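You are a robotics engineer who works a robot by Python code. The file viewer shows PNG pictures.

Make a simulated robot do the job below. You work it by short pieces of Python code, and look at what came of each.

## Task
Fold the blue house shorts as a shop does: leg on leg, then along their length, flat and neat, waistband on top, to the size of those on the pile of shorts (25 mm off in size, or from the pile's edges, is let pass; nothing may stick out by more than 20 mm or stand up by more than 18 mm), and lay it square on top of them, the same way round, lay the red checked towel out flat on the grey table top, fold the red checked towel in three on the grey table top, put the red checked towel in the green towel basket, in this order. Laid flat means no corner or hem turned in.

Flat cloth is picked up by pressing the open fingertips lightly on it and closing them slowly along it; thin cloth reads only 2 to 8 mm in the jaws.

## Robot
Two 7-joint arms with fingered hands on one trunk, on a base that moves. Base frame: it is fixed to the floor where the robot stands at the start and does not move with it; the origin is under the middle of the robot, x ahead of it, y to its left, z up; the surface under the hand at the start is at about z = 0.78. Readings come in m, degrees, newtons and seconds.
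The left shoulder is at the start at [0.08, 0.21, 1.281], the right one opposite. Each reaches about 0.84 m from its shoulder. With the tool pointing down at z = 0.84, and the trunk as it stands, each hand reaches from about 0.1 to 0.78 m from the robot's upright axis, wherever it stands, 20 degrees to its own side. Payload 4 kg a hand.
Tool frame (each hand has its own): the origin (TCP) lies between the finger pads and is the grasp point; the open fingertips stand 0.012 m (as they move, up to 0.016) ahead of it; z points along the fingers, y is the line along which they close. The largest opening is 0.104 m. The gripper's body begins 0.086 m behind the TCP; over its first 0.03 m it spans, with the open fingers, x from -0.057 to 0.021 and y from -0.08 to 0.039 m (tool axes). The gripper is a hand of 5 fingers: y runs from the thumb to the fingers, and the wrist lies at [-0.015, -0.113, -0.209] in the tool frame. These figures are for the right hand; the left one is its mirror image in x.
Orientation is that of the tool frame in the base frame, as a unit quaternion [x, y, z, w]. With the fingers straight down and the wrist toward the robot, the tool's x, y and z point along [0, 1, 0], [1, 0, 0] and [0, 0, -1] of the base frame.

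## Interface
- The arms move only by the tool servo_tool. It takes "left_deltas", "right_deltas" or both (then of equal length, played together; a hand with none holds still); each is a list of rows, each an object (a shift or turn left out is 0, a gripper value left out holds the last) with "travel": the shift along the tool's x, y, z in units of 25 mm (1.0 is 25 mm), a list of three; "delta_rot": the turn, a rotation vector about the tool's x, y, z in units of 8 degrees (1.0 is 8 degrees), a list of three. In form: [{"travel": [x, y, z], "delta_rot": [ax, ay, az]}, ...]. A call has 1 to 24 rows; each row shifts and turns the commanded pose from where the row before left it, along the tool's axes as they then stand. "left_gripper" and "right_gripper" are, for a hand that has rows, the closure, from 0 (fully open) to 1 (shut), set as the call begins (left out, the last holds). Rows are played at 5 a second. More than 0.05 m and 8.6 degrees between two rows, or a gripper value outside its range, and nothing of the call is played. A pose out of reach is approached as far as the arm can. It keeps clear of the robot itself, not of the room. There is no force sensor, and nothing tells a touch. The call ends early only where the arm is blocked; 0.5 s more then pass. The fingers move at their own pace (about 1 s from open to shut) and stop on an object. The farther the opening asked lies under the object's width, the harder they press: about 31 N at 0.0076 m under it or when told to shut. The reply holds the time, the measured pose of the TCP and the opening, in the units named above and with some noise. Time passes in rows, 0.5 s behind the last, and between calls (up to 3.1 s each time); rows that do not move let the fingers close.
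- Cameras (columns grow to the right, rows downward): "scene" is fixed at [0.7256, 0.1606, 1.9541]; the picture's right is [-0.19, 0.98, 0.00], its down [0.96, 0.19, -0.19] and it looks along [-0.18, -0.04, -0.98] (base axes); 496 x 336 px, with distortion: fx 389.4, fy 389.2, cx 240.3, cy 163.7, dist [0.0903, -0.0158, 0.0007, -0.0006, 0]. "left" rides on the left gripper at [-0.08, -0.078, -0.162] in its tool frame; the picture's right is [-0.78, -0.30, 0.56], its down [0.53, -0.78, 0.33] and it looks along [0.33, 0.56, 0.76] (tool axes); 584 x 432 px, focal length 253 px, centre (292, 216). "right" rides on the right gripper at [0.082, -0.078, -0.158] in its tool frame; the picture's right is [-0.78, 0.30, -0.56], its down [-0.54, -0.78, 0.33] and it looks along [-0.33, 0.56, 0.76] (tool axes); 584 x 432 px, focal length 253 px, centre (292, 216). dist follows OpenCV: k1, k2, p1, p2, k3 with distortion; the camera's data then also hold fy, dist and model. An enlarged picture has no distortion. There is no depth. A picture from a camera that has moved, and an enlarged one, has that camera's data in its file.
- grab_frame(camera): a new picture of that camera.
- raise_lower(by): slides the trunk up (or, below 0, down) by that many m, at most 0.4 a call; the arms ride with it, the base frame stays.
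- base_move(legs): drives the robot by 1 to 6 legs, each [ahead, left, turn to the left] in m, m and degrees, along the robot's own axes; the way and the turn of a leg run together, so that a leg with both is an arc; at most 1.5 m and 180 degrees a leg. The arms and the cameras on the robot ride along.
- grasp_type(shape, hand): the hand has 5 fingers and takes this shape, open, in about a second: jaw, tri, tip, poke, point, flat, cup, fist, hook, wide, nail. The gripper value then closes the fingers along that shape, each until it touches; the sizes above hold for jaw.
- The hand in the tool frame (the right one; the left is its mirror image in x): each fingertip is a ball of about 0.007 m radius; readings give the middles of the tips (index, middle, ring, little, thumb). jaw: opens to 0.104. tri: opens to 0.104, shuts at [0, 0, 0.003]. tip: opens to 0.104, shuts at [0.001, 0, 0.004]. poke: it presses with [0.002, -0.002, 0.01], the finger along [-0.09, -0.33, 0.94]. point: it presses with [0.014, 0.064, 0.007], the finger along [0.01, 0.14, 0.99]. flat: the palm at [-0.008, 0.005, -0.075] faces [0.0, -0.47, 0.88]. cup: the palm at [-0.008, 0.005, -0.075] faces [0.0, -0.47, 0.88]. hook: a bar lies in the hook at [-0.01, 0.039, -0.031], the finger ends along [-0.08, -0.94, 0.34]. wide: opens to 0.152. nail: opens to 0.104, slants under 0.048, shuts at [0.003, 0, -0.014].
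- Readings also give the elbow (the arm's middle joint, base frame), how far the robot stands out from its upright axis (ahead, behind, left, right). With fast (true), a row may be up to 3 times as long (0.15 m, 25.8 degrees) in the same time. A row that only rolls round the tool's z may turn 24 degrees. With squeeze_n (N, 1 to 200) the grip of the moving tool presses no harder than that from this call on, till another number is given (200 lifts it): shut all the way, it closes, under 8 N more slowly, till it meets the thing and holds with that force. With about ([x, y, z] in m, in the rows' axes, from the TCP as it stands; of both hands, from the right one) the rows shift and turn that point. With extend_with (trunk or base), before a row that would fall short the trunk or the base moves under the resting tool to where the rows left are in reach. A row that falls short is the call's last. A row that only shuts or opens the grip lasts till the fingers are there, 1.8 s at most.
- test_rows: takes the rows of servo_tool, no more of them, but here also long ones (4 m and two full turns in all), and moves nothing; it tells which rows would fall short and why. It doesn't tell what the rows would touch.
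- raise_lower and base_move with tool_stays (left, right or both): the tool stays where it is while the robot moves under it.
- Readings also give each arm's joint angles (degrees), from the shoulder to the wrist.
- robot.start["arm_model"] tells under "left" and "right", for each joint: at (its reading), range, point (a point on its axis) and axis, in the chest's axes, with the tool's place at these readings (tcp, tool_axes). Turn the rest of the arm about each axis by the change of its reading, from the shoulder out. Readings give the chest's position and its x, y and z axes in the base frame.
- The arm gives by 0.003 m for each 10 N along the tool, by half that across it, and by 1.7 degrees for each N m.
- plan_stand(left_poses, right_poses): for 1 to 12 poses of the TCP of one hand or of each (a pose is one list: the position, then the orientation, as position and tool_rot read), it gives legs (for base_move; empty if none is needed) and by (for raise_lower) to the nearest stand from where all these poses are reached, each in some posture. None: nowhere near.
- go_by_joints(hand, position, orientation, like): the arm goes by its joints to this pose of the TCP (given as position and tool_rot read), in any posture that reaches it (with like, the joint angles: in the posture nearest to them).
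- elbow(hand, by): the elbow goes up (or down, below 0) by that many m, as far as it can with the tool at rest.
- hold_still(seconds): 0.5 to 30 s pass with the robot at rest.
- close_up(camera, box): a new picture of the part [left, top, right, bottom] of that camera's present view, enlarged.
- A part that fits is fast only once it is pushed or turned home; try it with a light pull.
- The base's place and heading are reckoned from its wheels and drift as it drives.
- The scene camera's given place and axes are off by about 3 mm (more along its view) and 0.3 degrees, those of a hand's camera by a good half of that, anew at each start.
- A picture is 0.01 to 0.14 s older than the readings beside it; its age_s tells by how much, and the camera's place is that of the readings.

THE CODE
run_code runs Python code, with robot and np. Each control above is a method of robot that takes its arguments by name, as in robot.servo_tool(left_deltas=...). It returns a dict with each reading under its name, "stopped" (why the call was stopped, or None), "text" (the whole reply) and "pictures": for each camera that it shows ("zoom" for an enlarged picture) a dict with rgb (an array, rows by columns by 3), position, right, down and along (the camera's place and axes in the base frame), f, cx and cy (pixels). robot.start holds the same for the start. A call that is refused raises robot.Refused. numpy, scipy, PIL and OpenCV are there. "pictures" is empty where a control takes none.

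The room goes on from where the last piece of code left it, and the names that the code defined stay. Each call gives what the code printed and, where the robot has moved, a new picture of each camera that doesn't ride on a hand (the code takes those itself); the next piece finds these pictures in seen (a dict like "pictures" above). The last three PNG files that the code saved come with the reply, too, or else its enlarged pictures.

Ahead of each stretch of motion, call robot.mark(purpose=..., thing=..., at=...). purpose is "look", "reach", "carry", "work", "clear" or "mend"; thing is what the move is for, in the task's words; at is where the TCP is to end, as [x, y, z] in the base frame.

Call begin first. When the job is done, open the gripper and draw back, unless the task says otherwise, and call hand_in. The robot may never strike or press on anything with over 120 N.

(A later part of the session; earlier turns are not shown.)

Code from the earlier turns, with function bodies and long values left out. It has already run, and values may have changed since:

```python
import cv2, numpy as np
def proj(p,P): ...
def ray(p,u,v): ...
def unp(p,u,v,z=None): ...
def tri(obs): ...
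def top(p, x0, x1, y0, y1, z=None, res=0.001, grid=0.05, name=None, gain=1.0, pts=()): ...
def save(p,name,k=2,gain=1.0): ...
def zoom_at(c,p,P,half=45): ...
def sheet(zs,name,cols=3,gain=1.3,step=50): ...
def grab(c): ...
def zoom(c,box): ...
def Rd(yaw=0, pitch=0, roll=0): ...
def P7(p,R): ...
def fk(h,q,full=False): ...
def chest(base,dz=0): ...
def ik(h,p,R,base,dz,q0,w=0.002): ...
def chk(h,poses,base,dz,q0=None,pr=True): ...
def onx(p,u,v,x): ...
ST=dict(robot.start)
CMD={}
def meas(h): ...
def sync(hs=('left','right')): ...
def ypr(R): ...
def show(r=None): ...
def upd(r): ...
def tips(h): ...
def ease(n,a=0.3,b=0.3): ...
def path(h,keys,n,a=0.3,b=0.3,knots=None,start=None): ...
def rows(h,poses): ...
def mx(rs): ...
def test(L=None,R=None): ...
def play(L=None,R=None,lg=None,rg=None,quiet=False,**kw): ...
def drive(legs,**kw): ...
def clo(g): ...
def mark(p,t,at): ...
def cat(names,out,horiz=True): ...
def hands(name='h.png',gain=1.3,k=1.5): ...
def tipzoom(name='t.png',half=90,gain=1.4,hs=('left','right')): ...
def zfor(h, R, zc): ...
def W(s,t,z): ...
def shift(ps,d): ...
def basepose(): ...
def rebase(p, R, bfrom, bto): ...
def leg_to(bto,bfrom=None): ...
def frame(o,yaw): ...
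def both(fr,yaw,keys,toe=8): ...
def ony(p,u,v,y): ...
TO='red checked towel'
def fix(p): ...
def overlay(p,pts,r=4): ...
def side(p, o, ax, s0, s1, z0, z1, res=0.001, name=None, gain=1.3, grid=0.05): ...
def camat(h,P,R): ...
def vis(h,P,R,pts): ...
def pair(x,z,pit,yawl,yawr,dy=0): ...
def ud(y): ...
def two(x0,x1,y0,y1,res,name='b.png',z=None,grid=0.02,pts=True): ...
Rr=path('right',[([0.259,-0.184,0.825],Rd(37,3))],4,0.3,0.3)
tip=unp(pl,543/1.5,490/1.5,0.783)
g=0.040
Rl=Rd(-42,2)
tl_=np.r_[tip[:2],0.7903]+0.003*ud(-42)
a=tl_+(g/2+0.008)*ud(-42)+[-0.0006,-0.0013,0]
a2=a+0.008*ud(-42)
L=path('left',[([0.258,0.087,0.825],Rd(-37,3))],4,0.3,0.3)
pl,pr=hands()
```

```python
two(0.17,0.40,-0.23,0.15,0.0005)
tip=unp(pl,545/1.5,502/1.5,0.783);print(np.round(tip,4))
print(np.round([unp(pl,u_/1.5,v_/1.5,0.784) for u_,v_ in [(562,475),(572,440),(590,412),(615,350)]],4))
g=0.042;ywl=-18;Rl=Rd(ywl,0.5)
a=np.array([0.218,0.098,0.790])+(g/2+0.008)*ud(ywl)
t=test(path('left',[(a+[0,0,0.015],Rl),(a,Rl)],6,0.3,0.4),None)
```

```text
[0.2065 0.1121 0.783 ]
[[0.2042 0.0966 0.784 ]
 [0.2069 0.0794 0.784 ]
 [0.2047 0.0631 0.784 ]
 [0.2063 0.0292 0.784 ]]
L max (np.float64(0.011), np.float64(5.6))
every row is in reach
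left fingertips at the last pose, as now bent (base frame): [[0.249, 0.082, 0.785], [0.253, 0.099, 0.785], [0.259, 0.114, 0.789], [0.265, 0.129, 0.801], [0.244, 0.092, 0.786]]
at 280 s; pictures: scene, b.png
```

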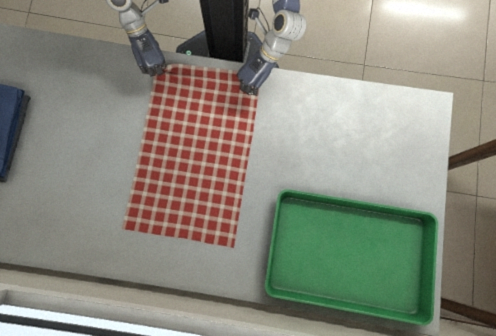

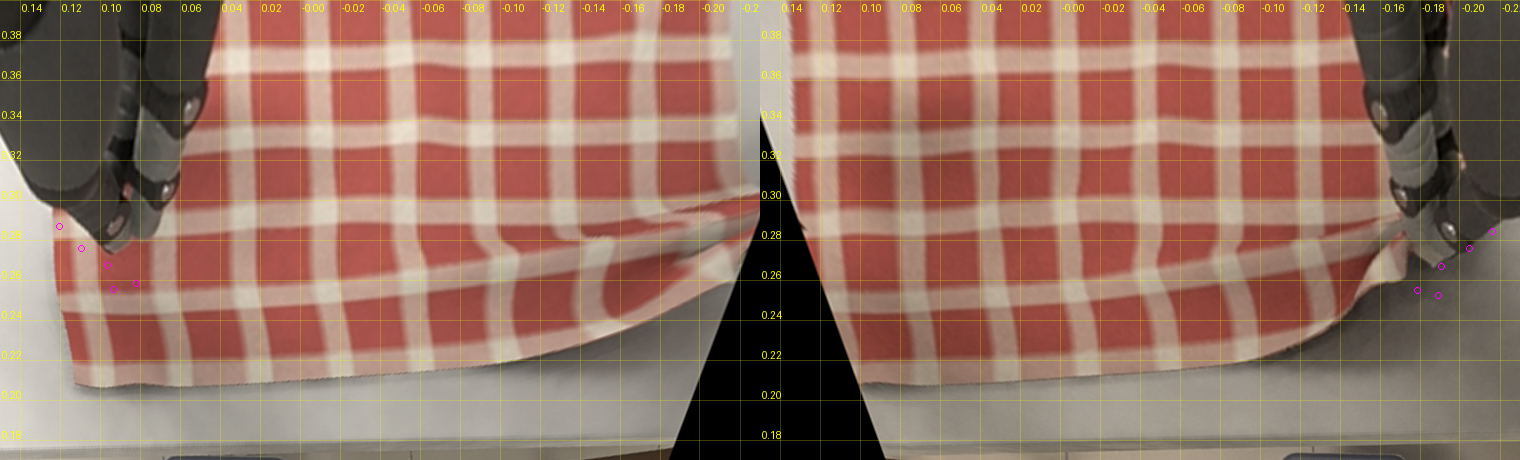

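```python
a=np.array([0.208,0.094,0.790])+(g/2+0.008)*ud(ywl)+[-0.0006,-0.001,0]
L=path('left',[(a+[0.002,0,0.02],Rd(ywl-3,1)),(a+[0,0,0.01],Rl),(a,Rl)],7,0.3,0.4)
t=test(L,None);assert 'every row is in reach' in t
mark('mend',TO,a)
play(L,None,lg=clo(g))
print(np.round(tips('left'),4))
a2=a+0.008*ud(ywl)
L=path('left',[(a2,Rl)],4,0.1,0.1);L+=[L[-1]]*3
play(L,None,lg=1.0,squeeze_n=7)
pl=grab('left')
sheet([zoom_at('left',pl,a2,60)],'a.png',cols=1,gain=1.4)
print(np.round(tips('left'),4))
```

```text
L max (np.float64(0.011), np.float64(4.6))
every row is in reach
left fingertips at the last pose, as now bent (base frame): [[0.239, 0.077, 0.785], [0.242, 0.095, 0.785], [0.248, 0.109, 0.789], [0.255, 0.124, 0.801], [0.233, 0.087, 0.786]]
l [0.2362 0.085  0.793 ] [-18.2   0.8  -0. ] open 0.0413 dcmd [1.2 1.  3. ] q [ 17 -55  -5 127  23 -42 -45]
r [ 0.2586 -0.1827  0.8258] [36.9  3.1 -0.1] open 0.0 dcmd [-0.4  1.3  0.8] q [  75  -59  -25  130   19  -80 -103]
t 283.9 base [0.0083, -0.0674, -0.6] chest z 1.2303
[[0.2603 0.0714 0.7892]
 [0.2656 0.0872 0.7895]
 [0.2724 0.1023 0.7933]
 [0.2776 0.1173 0.8051]
 [0.2087 0.0933 0.7896]]
l [0.244  0.0824 0.7935] [-18.    0.9   0.1] open 0.0 dcmd [1.4 0.8 3.5] q [ 15 -53  -6 127  19 -42 -41]
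r [ 0.2587 -0.1828  0.8256] [36.9  3.1 -0.1] open 0.0 dcmd [-0.3  1.2  0.6] q [  75  -59  -25  130   19  -80 -102]
t 285.8 base [0.0083, -0.0674, -0.6] chest z 1.23
[[0.2459 0.0743 0.7893]
 [0.2505 0.0921 0.7886]
 [0.2543 0.1088 0.7938]
 [0.2596 0.1219 0.806 ]
 [0.2339 0.0873 0.79  ]]
at 286 s; pictures: scene, a.png
```

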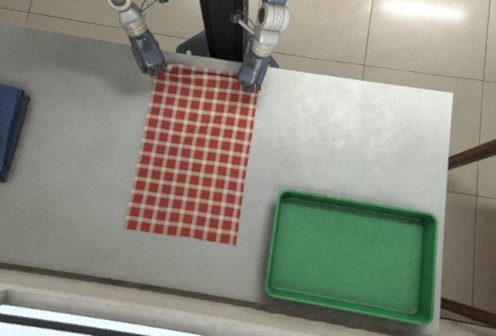

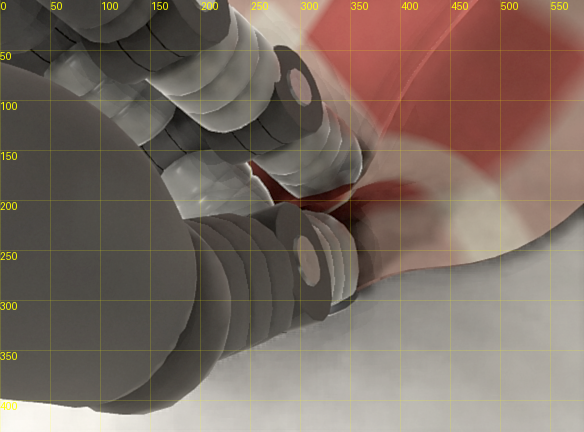

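```python
zs2=zoom('scene',[100,50,290,270]);top(zs2,0.18,0.80,-0.26,0.20,res=0.0007,name='c.png',gain=1.2,grid=0.02)
```

```text
at 286 s; pictures: c.png
```

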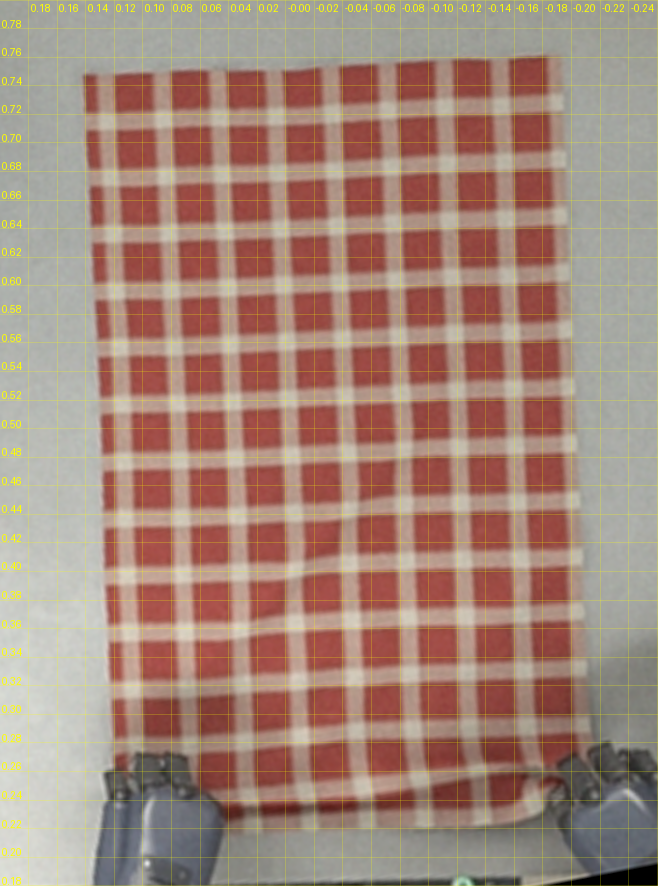

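```python
KL=[([0.270,0.084,0.828],Rd(-16,3)),([0.376,0.089,0.908],Rd(-10,4)),([0.440,0.092,0.868],Rd(-5,0)),([0.498,0.095,0.806],Rd(-1,-6))]
KR=[([0.281,-0.183,0.842],Rd(34,3)),([0.389,-0.179,0.922],Rd(24,4)),([0.462,-0.176,0.876],Rd(15,0)),([0.527,-0.173,0.806],Rd(8,-6))]
kn=[0,0.13,0.52,0.75,1]
L=path('left',KL,20,0.2,0.25,knots=kn);Rr=path('right',KR,20,0.2,0.25,knots=kn)
print(np.round([np.linalg.norm(camat('left',*a_)['position']-camat('right',*b_)['position']) for a_,b_ in zip(L,Rr)],2))
t=test(L,Rr)
if 'every row is in reach' in t:
    mark('work',TO,KL[-1][0])
    play(L,Rr,squeeze_n=9)
    pl,pr=hands()
    zs2=zoom('scene',[100,80,290,270]);top(zs2,0.30,0.80,-0.26,0.20,res=0.0007,name='c.png',gain=1.2,grid=0.02)
```

```text
[0.2  0.2  0.2  0.2  0.19 0.19 0.18 0.18 0.17 0.17 0.16 0.15 0.14 0.14 0.13 0.13 0.12 0.12 0.12 0.12]
L max (np.float64(0.025), np.float64(1.9))
R max (np.float64(0.027), np.float64(2.8))
right hand would fall short: row 16, 17, 18, 19 (row 16: joint 1 at its end (1 is at the shoulder); short by 0.017 m and 2.0 degrees; another posture of the arm reaches the last pose; with extend_with the robot looks for a place from which the rows are in reach)
left fingertips at the last pose, as now bent (base frame): [[0.502, 0.088, 0.801], [0.502, 0.106, 0.8], [0.501, 0.123, 0.805], [0.504, 0.138, 0.817], [0.488, 0.097, 0.803]]
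right fingertips at the last pose, as now bent (base frame): [[0.525, -0.166, 0.804], [0.529, -0.183, 0.802], [0.531, -0.2, 0.807], [0.535, -0.213, 0.819], [0.518, -0.174, 0.805]]
at 286 s; pictures: scene
```

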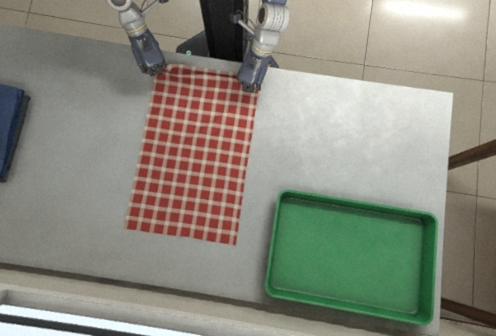

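```python
print(ST['right_elbow'],ST['left_elbow'],ST['chest position'])
P,R=CMD['right']
for q1 in (75,60,45,30,15,0,-15,-30):
    seed=np.array([q1,-45,-25+(75-q1)*0.45,130,19+(75-q1)*0.3,-80+(75-q1)*0.3,-103+(75-q1)*0.5])
    q,e,a_,m,el=ik('right',P,R,basepose(),-0.05,seed);print(np.round(q),round(e,4),np.round(el,3))
```

```text
[0.011, -0.02, 1.09] [-0.152, 0.085, 1.065] [0.0084, -0.0642, 1.23]
[ 28. -45. -13. 130.  26. -65. -65.] 0.0 [-0.116 -0.173  1.034]
[ 23. -45. -12. 130.  26. -63. -62.] 0.0 [-0.121 -0.191  1.031]
[ 18. -44. -10. 130.  26. -61. -58.] 0.0 [-0.126 -0.209  1.028]
[ 13. -43.  -8. 130.  26. -60. -54.] 0.0 [-0.129 -0.229  1.026]
[  7. -43.  -5. 130.  26. -58. -50.] 0.0 [-0.131 -0.252  1.025]
[  0. -43.  -3. 130.  25. -56. -45.] 0.0 [-0.132 -0.275  1.023]
[ -6. -43.   0. 130.  25. -54. -40.] 0.0 [-0.131 -0.299  1.023]
[-12. -43.   3. 130.  24. -52. -35.] 0.0 [-0.127 -0.322  1.024]
at 286 s; pictures: none, as the robot has not moved
```

```python
mark('work',TO,CMD['right'][0])
r=upd(robot.elbow(hand='right',by=-0.065));print(r['text'][:300]);show(r);print(ST['right_elbow'])
t=test(L,Rr)
```

```text
clock: 286.2
left_position: [0.2439, 0.0827, 0.7931]
left_tool_rot: [0.809, 0.588, 0.005, 0.006]
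left_opening: 0.0
left_shape: jaw
left_fingertips: [[-0.0071, 0.0042, 0.0043], [0.0107, 0.0041, 0.0055], [0.028, -0.0001, 0.0007], [0.0439, 0.0025, -0.0116], [0.0014, -0.0089, 0.0037]]
left_joint angles:
l [0.2439 0.0827 0.7931] [-18.    0.9   0.1] open 0.0 dcmd [1.3 1.1 3.1] q [ 15 -53  -6 126  20 -42 -41]
r [ 0.2587 -0.1826  0.8257] [36.9  3.1 -0.1] open 0.0 dcmd [-0.3  1.4  0.7] q [  75  -59  -25  130   19  -80 -102]
t 286.2 base [0.0083, -0.0674, -0.6] chest z 1.23
[0.011, -0.02, 1.09]
L max (np.float64(0.025), np.float64(1.9))
R max (np.float64(0.027), np.float64(2.8))
right hand would fall short: row 16, 17, 18, 19 (row 16: joint 1 at its end (1 is at the shoulder); short by 0.017 m and 2.0 degrees; another posture of the arm reaches the last pose; with extend_with the robot looks for a place from which the rows are in reach)
left fingertips at the last pose, as now bent (base frame): [[0.502, 0.088, 0.801], [0.503, 0.106, 0.8], [0.499, 0.123, 0.806], [0.503, 0.138, 0.817], [0.49, 0.097, 0.803]]
right fingertips at the last pose, as now bent (base frame): [[0.525, -0.166, 0.804], [0.529, -0.183, 0.802], [0.531, -0.2, 0.807], [0.535, -0.213, 0.819], [0.518, -0.174, 0.805]]
at 286 s; pictures: scene
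```

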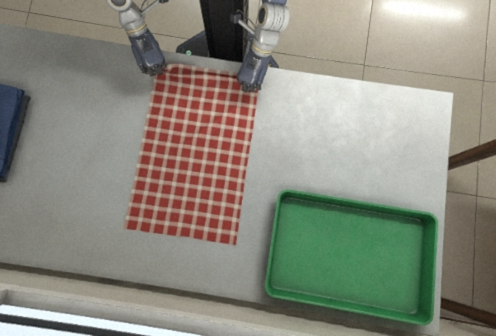

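```python
print(r['stopped']);print(r['text'][-900:])
```

```text
None
041, 0.0055], [0.028, -0.0001, 0.0007], [0.0439, 0.0025, -0.0116], [0.0014, -0.0089, 0.0037]]
left_joint angles: [15.2, -53.0, -6.1, 126.5, 19.5, -41.7, -40.9]
left_elbow: [-0.152, 0.085, 1.065]
right_position: [0.2587, -0.1826, 0.8257]
right_tool_rot: [0.447, 0.894, 0.024, 0.013]
right_opening: 0.0
right_shape: jaw
right_fingertips: [[0.0057, -0.0014, 0.0026], [-0.0112, 0.0011, 0.0049], [-0.0278, -0.0003, -0.0004], [-0.0422, 0.0003, -0.0118], [-0.0011, -0.0099, 0.0038]]
right_joint angles: [74.7, -58.7, -24.6, 129.8, 19.0, -80.3, -102.5]
right_elbow: [0.011, -0.02, 1.09]
right hand out of reach, approached as far as the arm can: row 1
trunk travel left (down, up): [-0.605, 0.235]
robot x, y, heading: [0.0083, -0.0674, -0.6]
stands out: [0.3, 0.27, 0.29, 0.29]
chest position: [0.0084, -0.064, 1.23]
chest axes: [[0.9998, -0.0181, 0.0002], [0.0181, 0.9998, -0.0003], [-0.0002, 0.0003, 1.0]]
at 286 s; pictures: none, as the robot has not moved
```

```python
ML=([0.425,0.091,0.881],Rd(-6,1));MR=([0.447,-0.177,0.890],Rd(17,1))
kn=[0,0.19,0.76,1]
L=path('left',KL[:2]+[ML],14,0.25,0.25,knots=kn);Rr=path('right',KR[:2]+[MR],14,0.25,0.25,knots=kn)
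t=test(L,Rr)
if 'every row is in reach' in t:
    mark('work',TO,KL[-1][0])
    play(L,Rr,squeeze_n=9)
    print(ST['right_elbow'],ST['left_elbow'])
    pl,pr=hands()
    P,R=CMD['right']
    for sd in ([90,-30,-60,110,0,-70,-50],[45,-20,-30,110,0,-60,-20],[0,-10,0,110,0,-60,0],[-40,10,30,110,0,-60,0],[-60,20,10,110,-20,-70,40]):
        q,e,a_,m,el=ik('right',P,R,basepose(),-0.05,np.array(sd,float));print(np.round(q),round(e,4),np.round(el,3))
```

```text
L max (np.float64(0.025), np.float64(1.9))
R max (np.float64(0.025), np.float64(2.9))
every row is in reach
left fingertips at the last pose, as now bent (base frame): [[0.429, 0.084, 0.876], [0.431, 0.102, 0.875], [0.429, 0.12, 0.88], [0.432, 0.134, 0.892], [0.417, 0.094, 0.876]]
right fingertips at the last pose, as now bent (base frame): [[0.445, -0.17, 0.888], [0.452, -0.186, 0.886], [0.455, -0.203, 0.891], [0.46, -0.216, 0.903], [0.439, -0.179, 0.888]]
l [0.4257 0.0919 0.8803] [-5.9  1.2 -0.2] open 0.0 dcmd [ 0.7  0.9 -0.7] q [ 23  -4 -27 121  -1 -79  -1]
r [ 0.4478 -0.1756  0.8905] [16.6  1.1  0.2] open 0.0 dcmd [0.8 1.4 0.5] q [ 98 -47 -82 115 -18 -76 -50]
t 289.5 base [0.0083, -0.0674, -0.6] chest z 1.2295
[0.102, -0.054, 1.028] [0.052, 0.138, 0.932]
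[ 97. -32. -90. 115. -12. -80. -36.] 0.0 [ 0.086 -0.118  0.976]
[ 27.   7. -42. 114.   6. -82.   0.] 0.0 [ 0.1   -0.301  0.931]
[ -6.   6.  -7. 115.   4. -82.  -4.] 0.0 [ 0.095 -0.28   0.93 ]
[-39.   6.  29. 115.   2. -82.  -7.] 0.0 [ 0.092 -0.261  0.93 ]
[-38.   6.  27. 115.   2. -82.  -7.] 0.0 [ 0.092 -0.263  0.93 ]
at 290 s; pictures: scene, h.png
```

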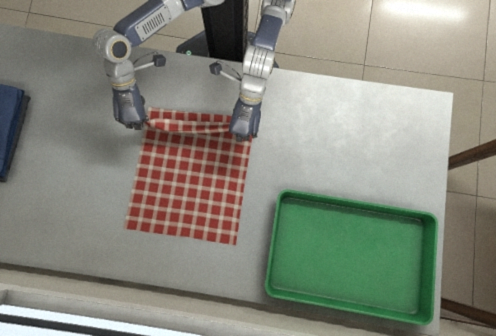

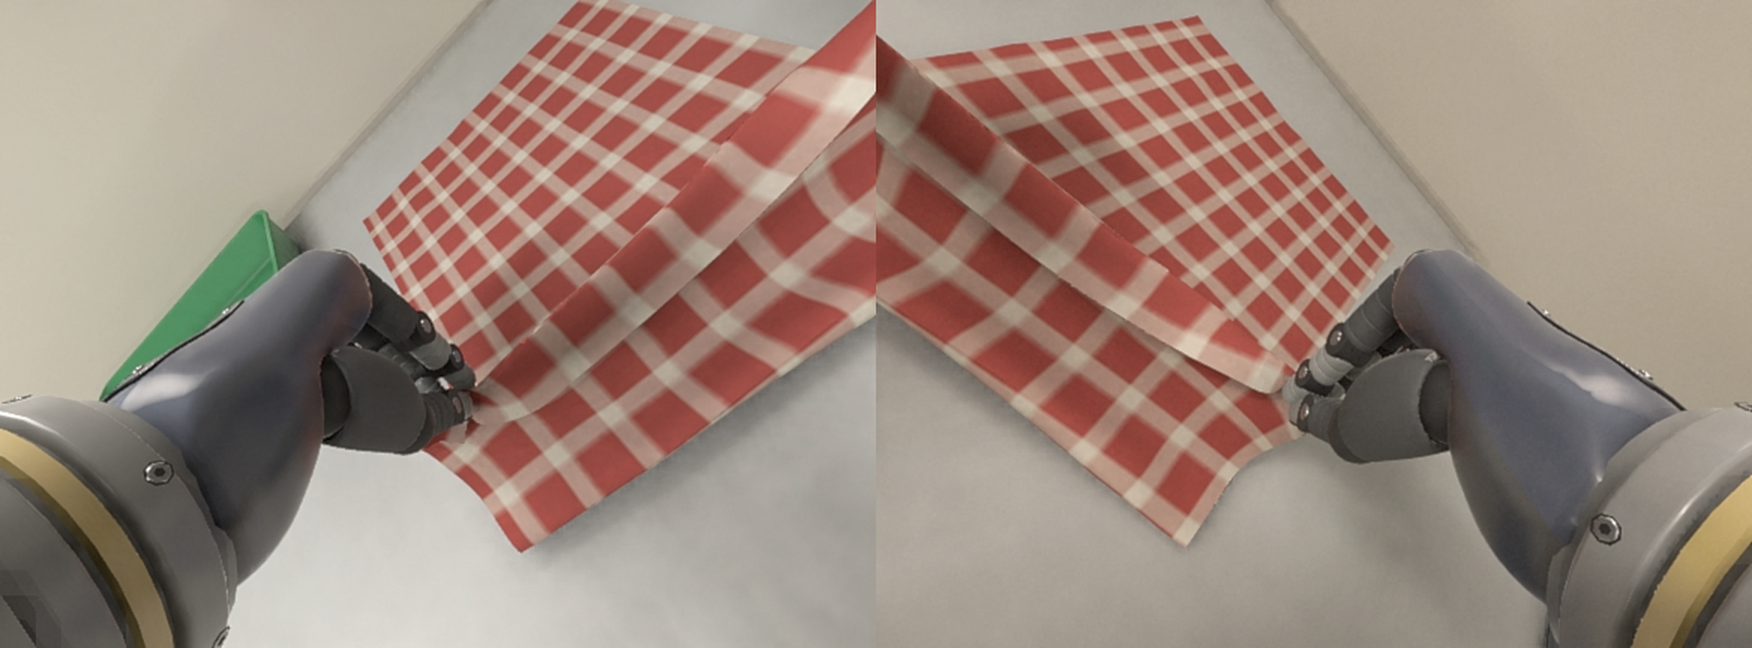

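```python
r=upd(robot.elbow(hand='right',by=-0.097));show(r);print(ST['right_elbow'],[l for l in r['text'].split('\n') if 'reach' in l])
L=path('left',KL[3:],7,0.3,0.35);Rr=path('right',KR[3:],7,0.3,0.35)
t=test(L,Rr)
```

```text
l [0.4258 0.0913 0.8805] [-6.   1.3 -0.3] open 0.0 dcmd [ 0.8  0.3 -0.5] q [ 23  -4 -27 121  -1 -79  -2]
r [ 0.4478 -0.1764  0.8904] [16.7  1.   0.3] open 0.0 dcmd [0.8 0.6 0.4] q [ 101  -17 -104  115   -4  -82  -20]
t 293.8 base [0.0083, -0.0674, -0.6] chest z 1.2297
[0.084, -0.19, 0.942] []
L max (np.float64(0.022), np.float64(1.8))
R max (np.float64(0.024), np.float64(2.4))
right hand would fall short: row 4, 5, 6, 7 (row 4: joint 1 at its end (1 is at the shoulder); short by 0.011 m and 1.0 degrees; another posture of the arm reaches the last pose; with extend_with the robot looks for a place from which the rows are in reach)
left fingertips at the last pose, as now bent (base frame): [[0.501, 0.088, 0.801], [0.502, 0.107, 0.8], [0.499, 0.124, 0.806], [0.503, 0.139, 0.817], [0.491, 0.096, 0.802]]
right fingertips at the last pose, as now bent (base frame): [[0.525, -0.166, 0.804], [0.531, -0.183, 0.803], [0.535, -0.199, 0.807], [0.539, -0.213, 0.818], [0.521, -0.176, 0.805]]
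at 294 s; pictures: scene
```

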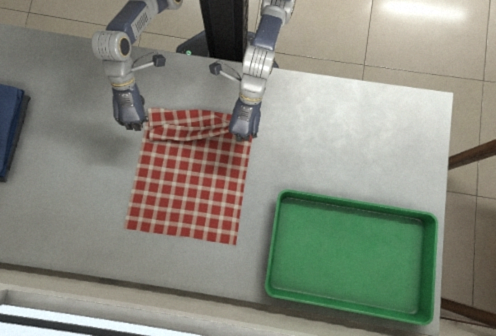

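```python
r=upd(robot.elbow(hand='right',by=-0.03));show(r);print(ST['right_elbow'],[l for l in r['text'].split('\n') if 'reach' in l])
t=test(L,Rr)
```

```text
l [0.4257 0.0914 0.8803] [-6.   1.3 -0.3] open 0.0 dcmd [ 0.7  0.4 -0.7] q [ 23  -4 -27 121  -1 -79  -2]
r [ 0.4478 -0.1764  0.8903] [16.7  1.1  0.2] open 0.0 dcmd [0.8 0.6 0.3] q [ 106  -13 -111  115   -2  -82  -16]
t 296.6 base [0.0083, -0.0674, -0.6] chest z 1.2293
[0.085, -0.211, 0.936] ['right hand out of reach, approached as far as the arm can: row 1']
L max (np.float64(0.022), np.float64(1.8))
R max (np.float64(0.024), np.float64(2.4))
right hand would fall short: row 4, 5, 6, 7 (row 4: joint 1 at its end (1 is at the shoulder); short by 0.011 m and 1.0 degrees; another posture of the arm reaches the last pose; with extend_with the robot looks for a place from which the rows are in reach)
left fingertips at the last pose, as now bent (base frame): [[0.501, 0.088, 0.801], [0.502, 0.107, 0.8], [0.499, 0.124, 0.806], [0.503, 0.139, 0.817], [0.491, 0.096, 0.802]]
right fingertips at the last pose, as now bent (base frame): [[0.525, -0.167, 0.804], [0.531, -0.183, 0.803], [0.535, -0.199, 0.807], [0.539, -0.213, 0.818], [0.522, -0.176, 0.805]]
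at 297 s; pictures: scene
```

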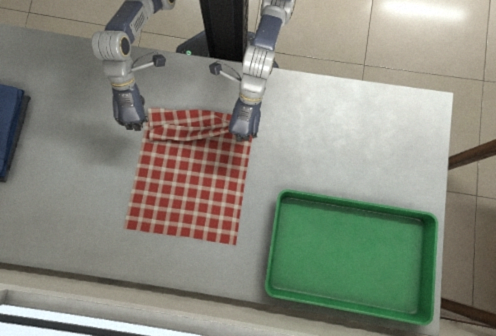

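```python
keep=dict(CMD)
r=drive([[0.09,0,0]],tool_stays='both');print(r['stopped'],ST['right_elbow'])
L=path('left',KL[3:],7,0.3,0.35);Rr=path('right',KR[3:],7,0.3,0.35)
t=test(L,Rr)
pl,pr=hands()
zs2=zoom('scene',[100,80,290,270]);top(zs2,0.30,0.80,-0.26,0.20,res=0.0007,name='c.png',gain=1.2,grid=0.02)
two(0.30,0.80,-0.26,0.20,0.0007)
```

```text
l [0.4254 0.0919 0.8804] [-6.   1.3 -0.1] open 0.0 dcmd [0. 0. 0.] q [ 21 -28 -21 135  -4 -70 -10]
r [ 0.4471 -0.1766  0.8908] [16.7  1.2  0.3] open 0.0 dcmd [0. 0. 0.] q [  99   23 -129  130    5  -78   22]
t 301.3 base [0.0981, -0.0652, -1.0] chest z 1.2301
None [0.138, -0.401, 0.959]
L max (np.float64(0.022), np.float64(1.9))
R max (np.float64(0.025), np.float64(2.4))
every row is in reach
left fingertips at the last pose, as now bent (base frame): [[0.501, 0.088, 0.802], [0.501, 0.107, 0.801], [0.499, 0.124, 0.806], [0.502, 0.139, 0.818], [0.49, 0.096, 0.803]]
right fingertips at the last pose, as now bent (base frame): [[0.525, -0.168, 0.803], [0.531, -0.183, 0.802], [0.535, -0.2, 0.806], [0.539, -0.213, 0.818], [0.522, -0.176, 0.804]]
at 302 s; pictures: scene, h.png, c.png, b.png
```

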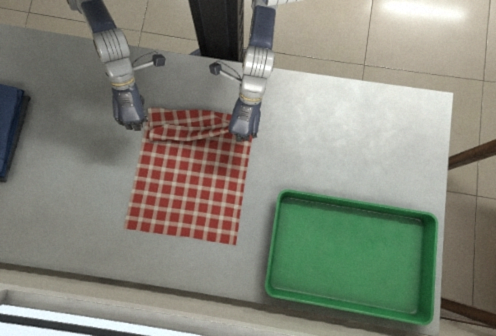

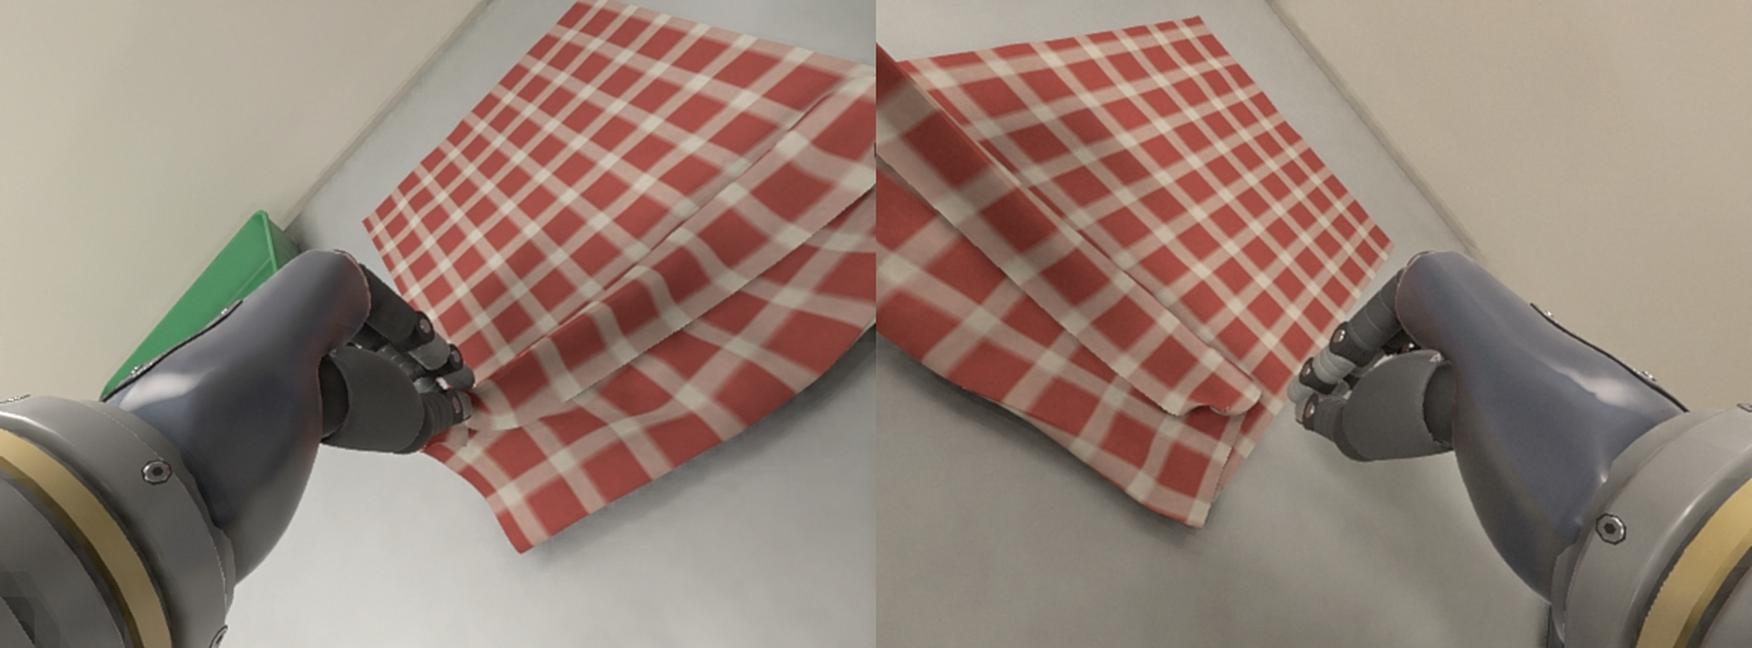

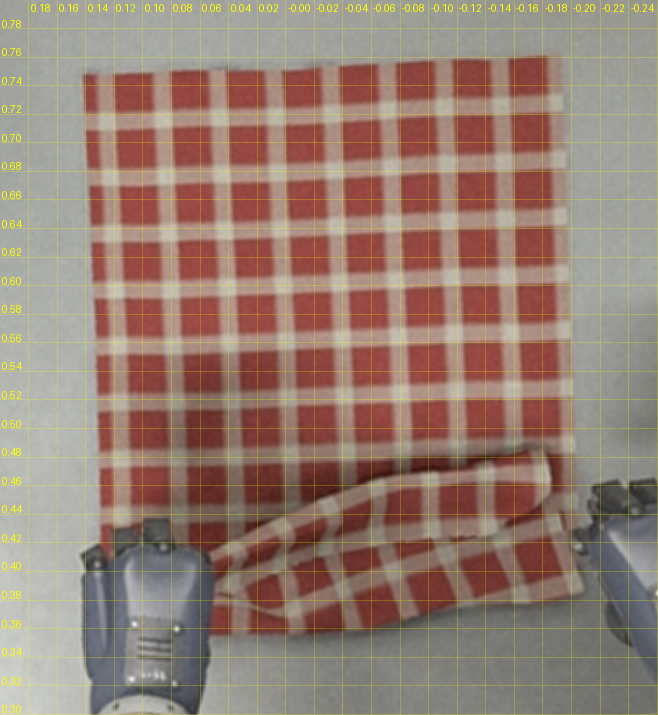

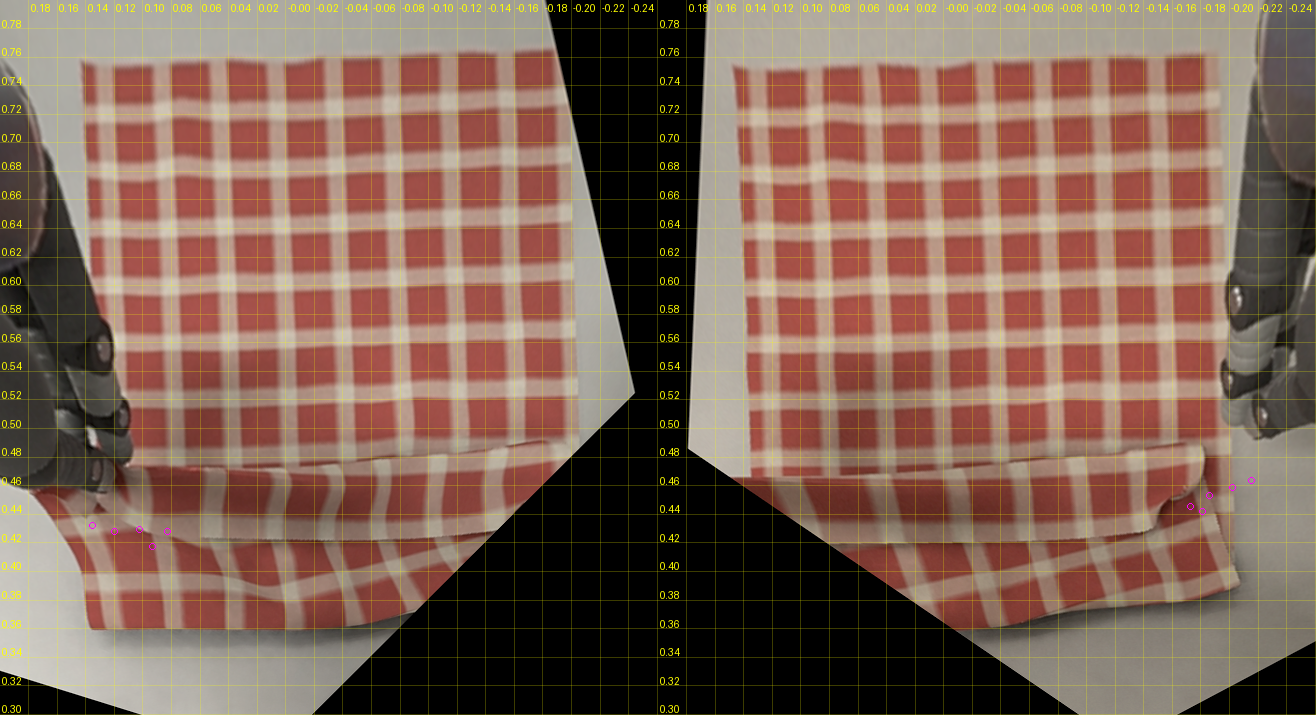

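```python
zr=zoom('right',[130,190,290,308]);zl=zoom('left',[440,20,584,127]);zc=zoom('scene',[135,100,205,150])
sheet([zr,zl,zc],'a.png',cols=2,gain=1.5)
```

```text
at 304 s; pictures: a.png
```

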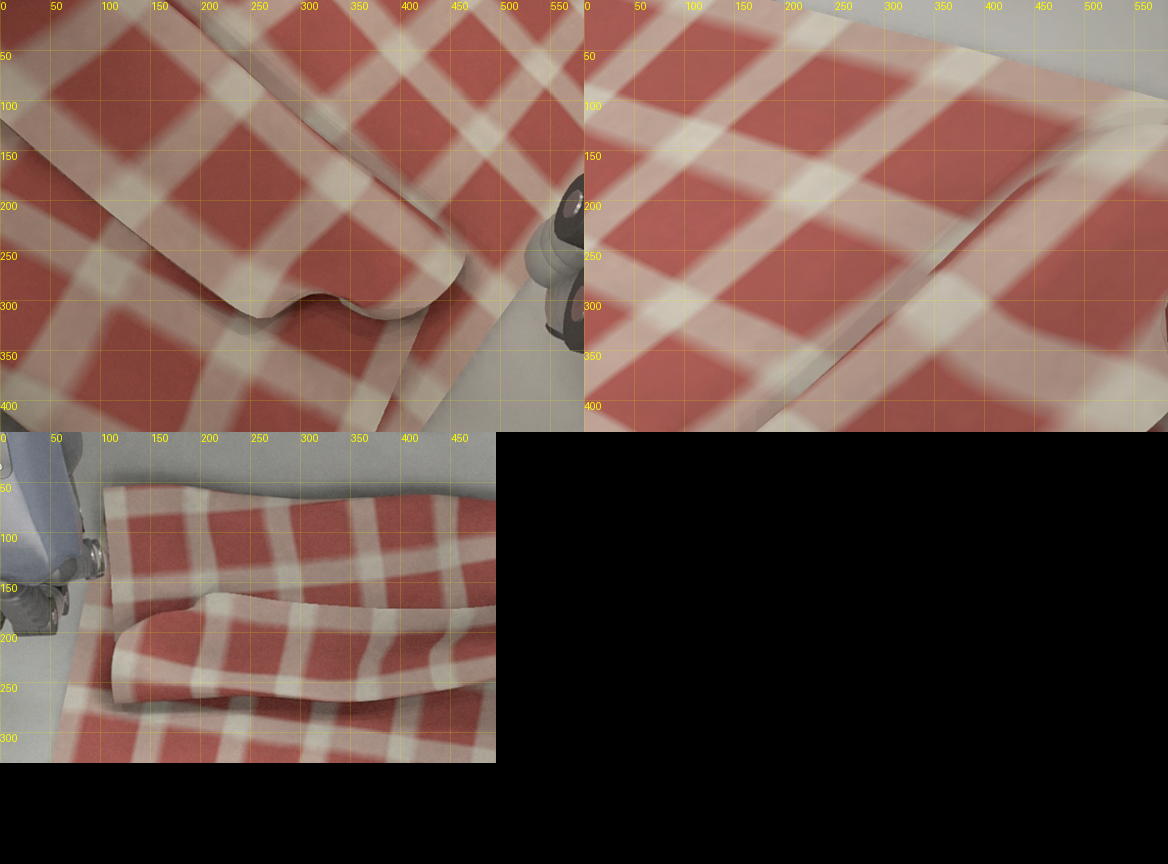

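```python
for nm,a_,b_ in [('hem1',(250,316),(213,160)),('hem2',(125,225),(295,170)),('x1',(345,192),(203,243)),('x2',(232,92),(290,250)),('xend',(440,262),(122,225)),('flapx1',(240,360),(207,150)),('basex',(480,125),(150,290))]:
    X,e=tri([(zr,*a_),(zc,*b_)]);print(nm,np.round(X,4),np.round(e[0],4))
```

```text
hem1 [ 0.4281 -0.1439  0.7845] 0.0001
hem2 [ 0.4243 -0.1046  0.7813] 0.0011
x1 [ 0.4699 -0.1375  0.7921] 0.0
x2 [ 0.4659 -0.0957  0.7949] 0.0008
xend [ 0.4709 -0.1721  0.8029] 0.0012
flapx1 [ 0.4211 -0.1511  0.7732] 0.0005
basex [ 0.502  -0.1494  0.8202] 0.0003
at 304 s; pictures: none, as the robot has not moved
```

```python
zr=zoom('right',[0,20,220,290]);zl=zoom('left',[300,60,584,310]);zc=zoom('scene',[140,95,250,170])
sheet([zl,zr,zc],'a.png',cols=2,gain=1.5)
for z_ in (zl,zr,zc):print(z_['rgb'].shape,np.round(z_['position'],3))
```

```text
(432, 584, 3) [0.336 0.021 1.041]
(432, 584, 3) [ 0.348 -0.123  1.048]
(331, 496, 3) [0.724 0.152 1.954]
at 306 s; pictures: a.png
```

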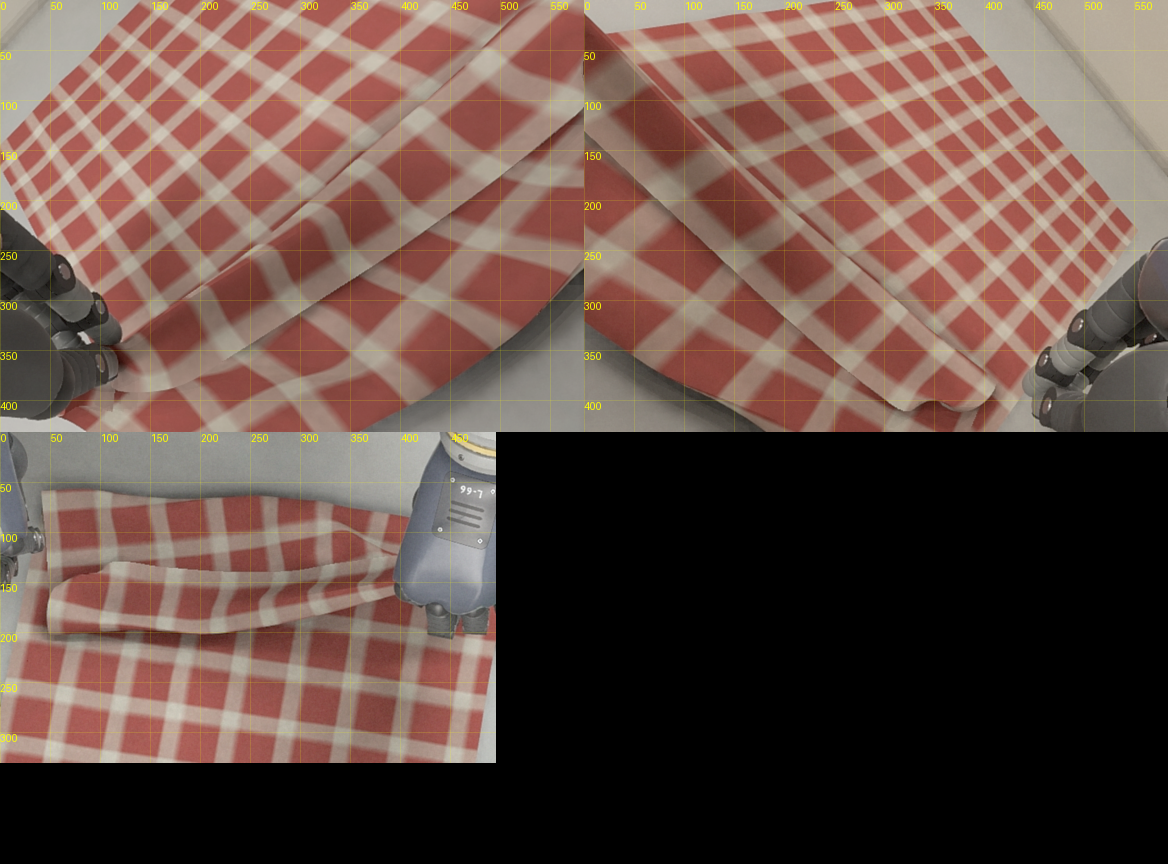

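```python
rp=[(315,410),(250,362),(182,305),(112,243),(45,180)]
cp=[(118,130),(172,135),(225,139),(275,139),(322,134),(365,124)]
lp=[(575,115),(490,180),(420,232),(360,272),(300,310),(228,358)]
for i in range(5):
    X,e=tri([(zr,*rp[i]),(zc,*cp[i])]);print('S',i+1,np.round(X,3),round(e[0],4),'left px',np.round(proj(zl,X)))
for i in range(6):
    for j in range(6):
        X,e=tri([(zl,*lp[j]),(zc,*cp[i])])
        if e[0]<0.003:print('S',i+1,'l',j,np.round(X,3),round(e[0],4))
```

```text
S 1 [ 0.428 -0.143  0.782] 0.0005 left px [576. 114.]
S 2 [ 0.423 -0.099  0.786] 0.0043 left px [495. 177.]
S 3 [ 0.419 -0.057  0.8  ] 0.0079 left px [419. 225.]
S 4 [ 0.415 -0.02   0.816] 0.0094 left px [352. 266.]
S 5 [0.41  0.011 0.831] 0.0078 left px [295. 304.]
S 1 l 0 [ 0.428 -0.142  0.781] 0.0001
S 2 l 1 [ 0.425 -0.102  0.779] 0.0023
S 3 l 2 [ 0.421 -0.063  0.783] 0.0029
S 4 l 3 [ 0.417 -0.027  0.796] 0.0025
S 5 l 4 [0.412 0.008 0.815] 0.0029
at 306 s; pictures: none, as the robot has not moved
```

```python
L=path('left',[([0.462,0.093,0.852],Rd(-8,0)),([0.494,0.095,0.820],Rd(-10,-3))],7,0.3,0.35)
t=test(L,None);assert 'every row is in reach' in t
mark('work',TO,L[-1][0])
play(L,None,squeeze_n=12)
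pl,pr=hands()
zc=zoom('scene',[130,95,265,186]);top(zc,0.33,0.63,-0.24,0.18,res=0.0005,name='c.png',gain=1.2,grid=0.02)
two(0.33,0.63,-0.24,0.18,0.0006)
```

```text
L max (np.float64(0.019), np.float64(1.5))
every row is in reach
left fingertips at the last pose, as now bent (base frame): [[0.496, 0.087, 0.816], [0.499, 0.106, 0.815], [0.499, 0.123, 0.82], [0.504, 0.137, 0.832], [0.486, 0.097, 0.816]]
l [0.4946 0.0952 0.8195] [-9.9 -2.8 -0. ] open 0.0 dcmd [ 0.6  0.2 -0.5] q [ 22 -11 -22 115   2 -71 -11]
r [ 0.4476 -0.1765  0.8906] [16.7  1.1  0.2] open 0.0 dcmd [ 0.5  0.1 -0.2] q [  99   23 -129  130    5  -78   22]
t 309.4 base [0.0981, -0.0652, -1.0] chest z 1.2301
at 310 s; pictures: scene, h.png, c.png, b.png
```

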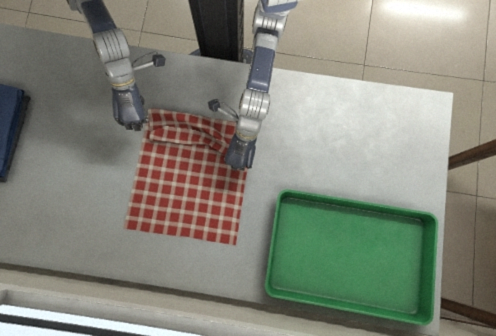

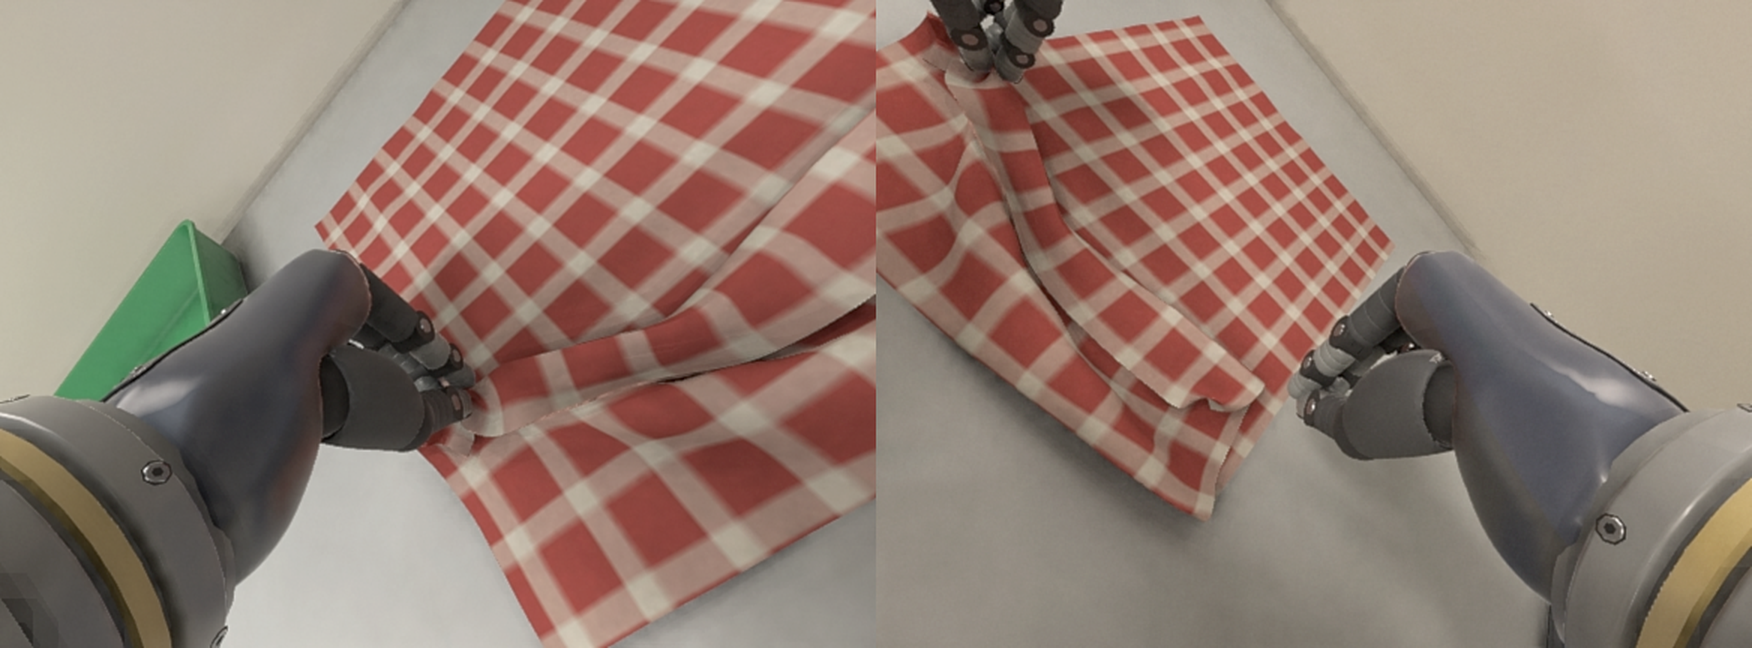

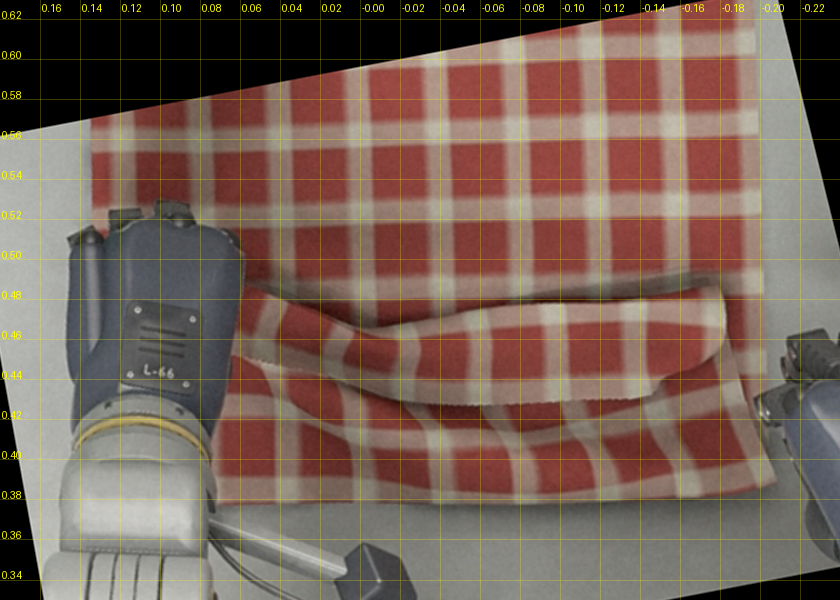

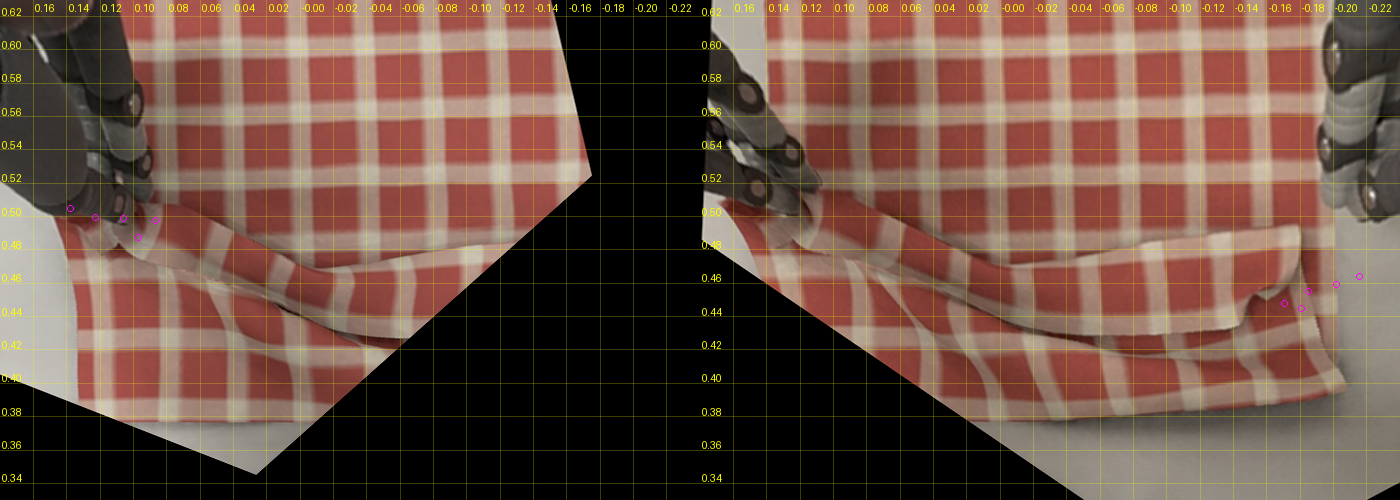

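```python
ywr=10;g=0.034;Rq=Rd(ywr,0.5)
b=np.array([0.430,-0.137,0.795])+(g/2+0.008)*ud(ywr)
Rr=path('right',[(b+[0,0,0.032],Rq)],6,0.3,0.4)
print(np.linalg.norm(camat('left',*CMD['left'])['position']-camat('right',b,Rq)['position']))
t=test(None,Rr+path('right',[(b,Rq)],3,start=Rr[-1]));assert 'every row is in reach' in t
mark('mend',TO,b)
play(None,Rr,rg=clo(g))
pl,pr=hands()
top(pr,0.36,0.54,-0.22,-0.04,z=0.787,res=0.00025,name='b.png',gain=1.4,grid=0.02,pts=tips('right'))
print(np.round(tips('right'),4))
```

```text
0.11325660939327158
R max (np.float64(0.02), np.float64(1.7))
every row is in reach
right fingertips at the last pose, as now bent (base frame): [[0.456, -0.126, 0.791], [0.461, -0.142, 0.791], [0.464, -0.159, 0.795], [0.467, -0.173, 0.807], [0.451, -0.136, 0.793]]
l [0.4945 0.0952 0.8196] [-9.9 -2.8 -0. ] open 0.0 dcmd [ 0.5  0.2 -0.4] q [ 22 -11 -22 115   2 -71 -11]
r [ 0.4548 -0.1322  0.8266] [10.   0.4 -0.1] open 0.0338 dcmd [ 0.2  0.5 -0.4] q [  80   23 -130  117   -8  -74   46]
t 311.4 base [0.0981, -0.0652, -1.0] chest z 1.2304
[[ 0.4774 -0.1222  0.8227]
 [ 0.4804 -0.1381  0.8225]
 [ 0.4832 -0.1552  0.8271]
 [ 0.4871 -0.1688  0.8391]
 [ 0.4299 -0.1366  0.8236]]
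at 312 s; pictures: scene, h.png, b.png
```

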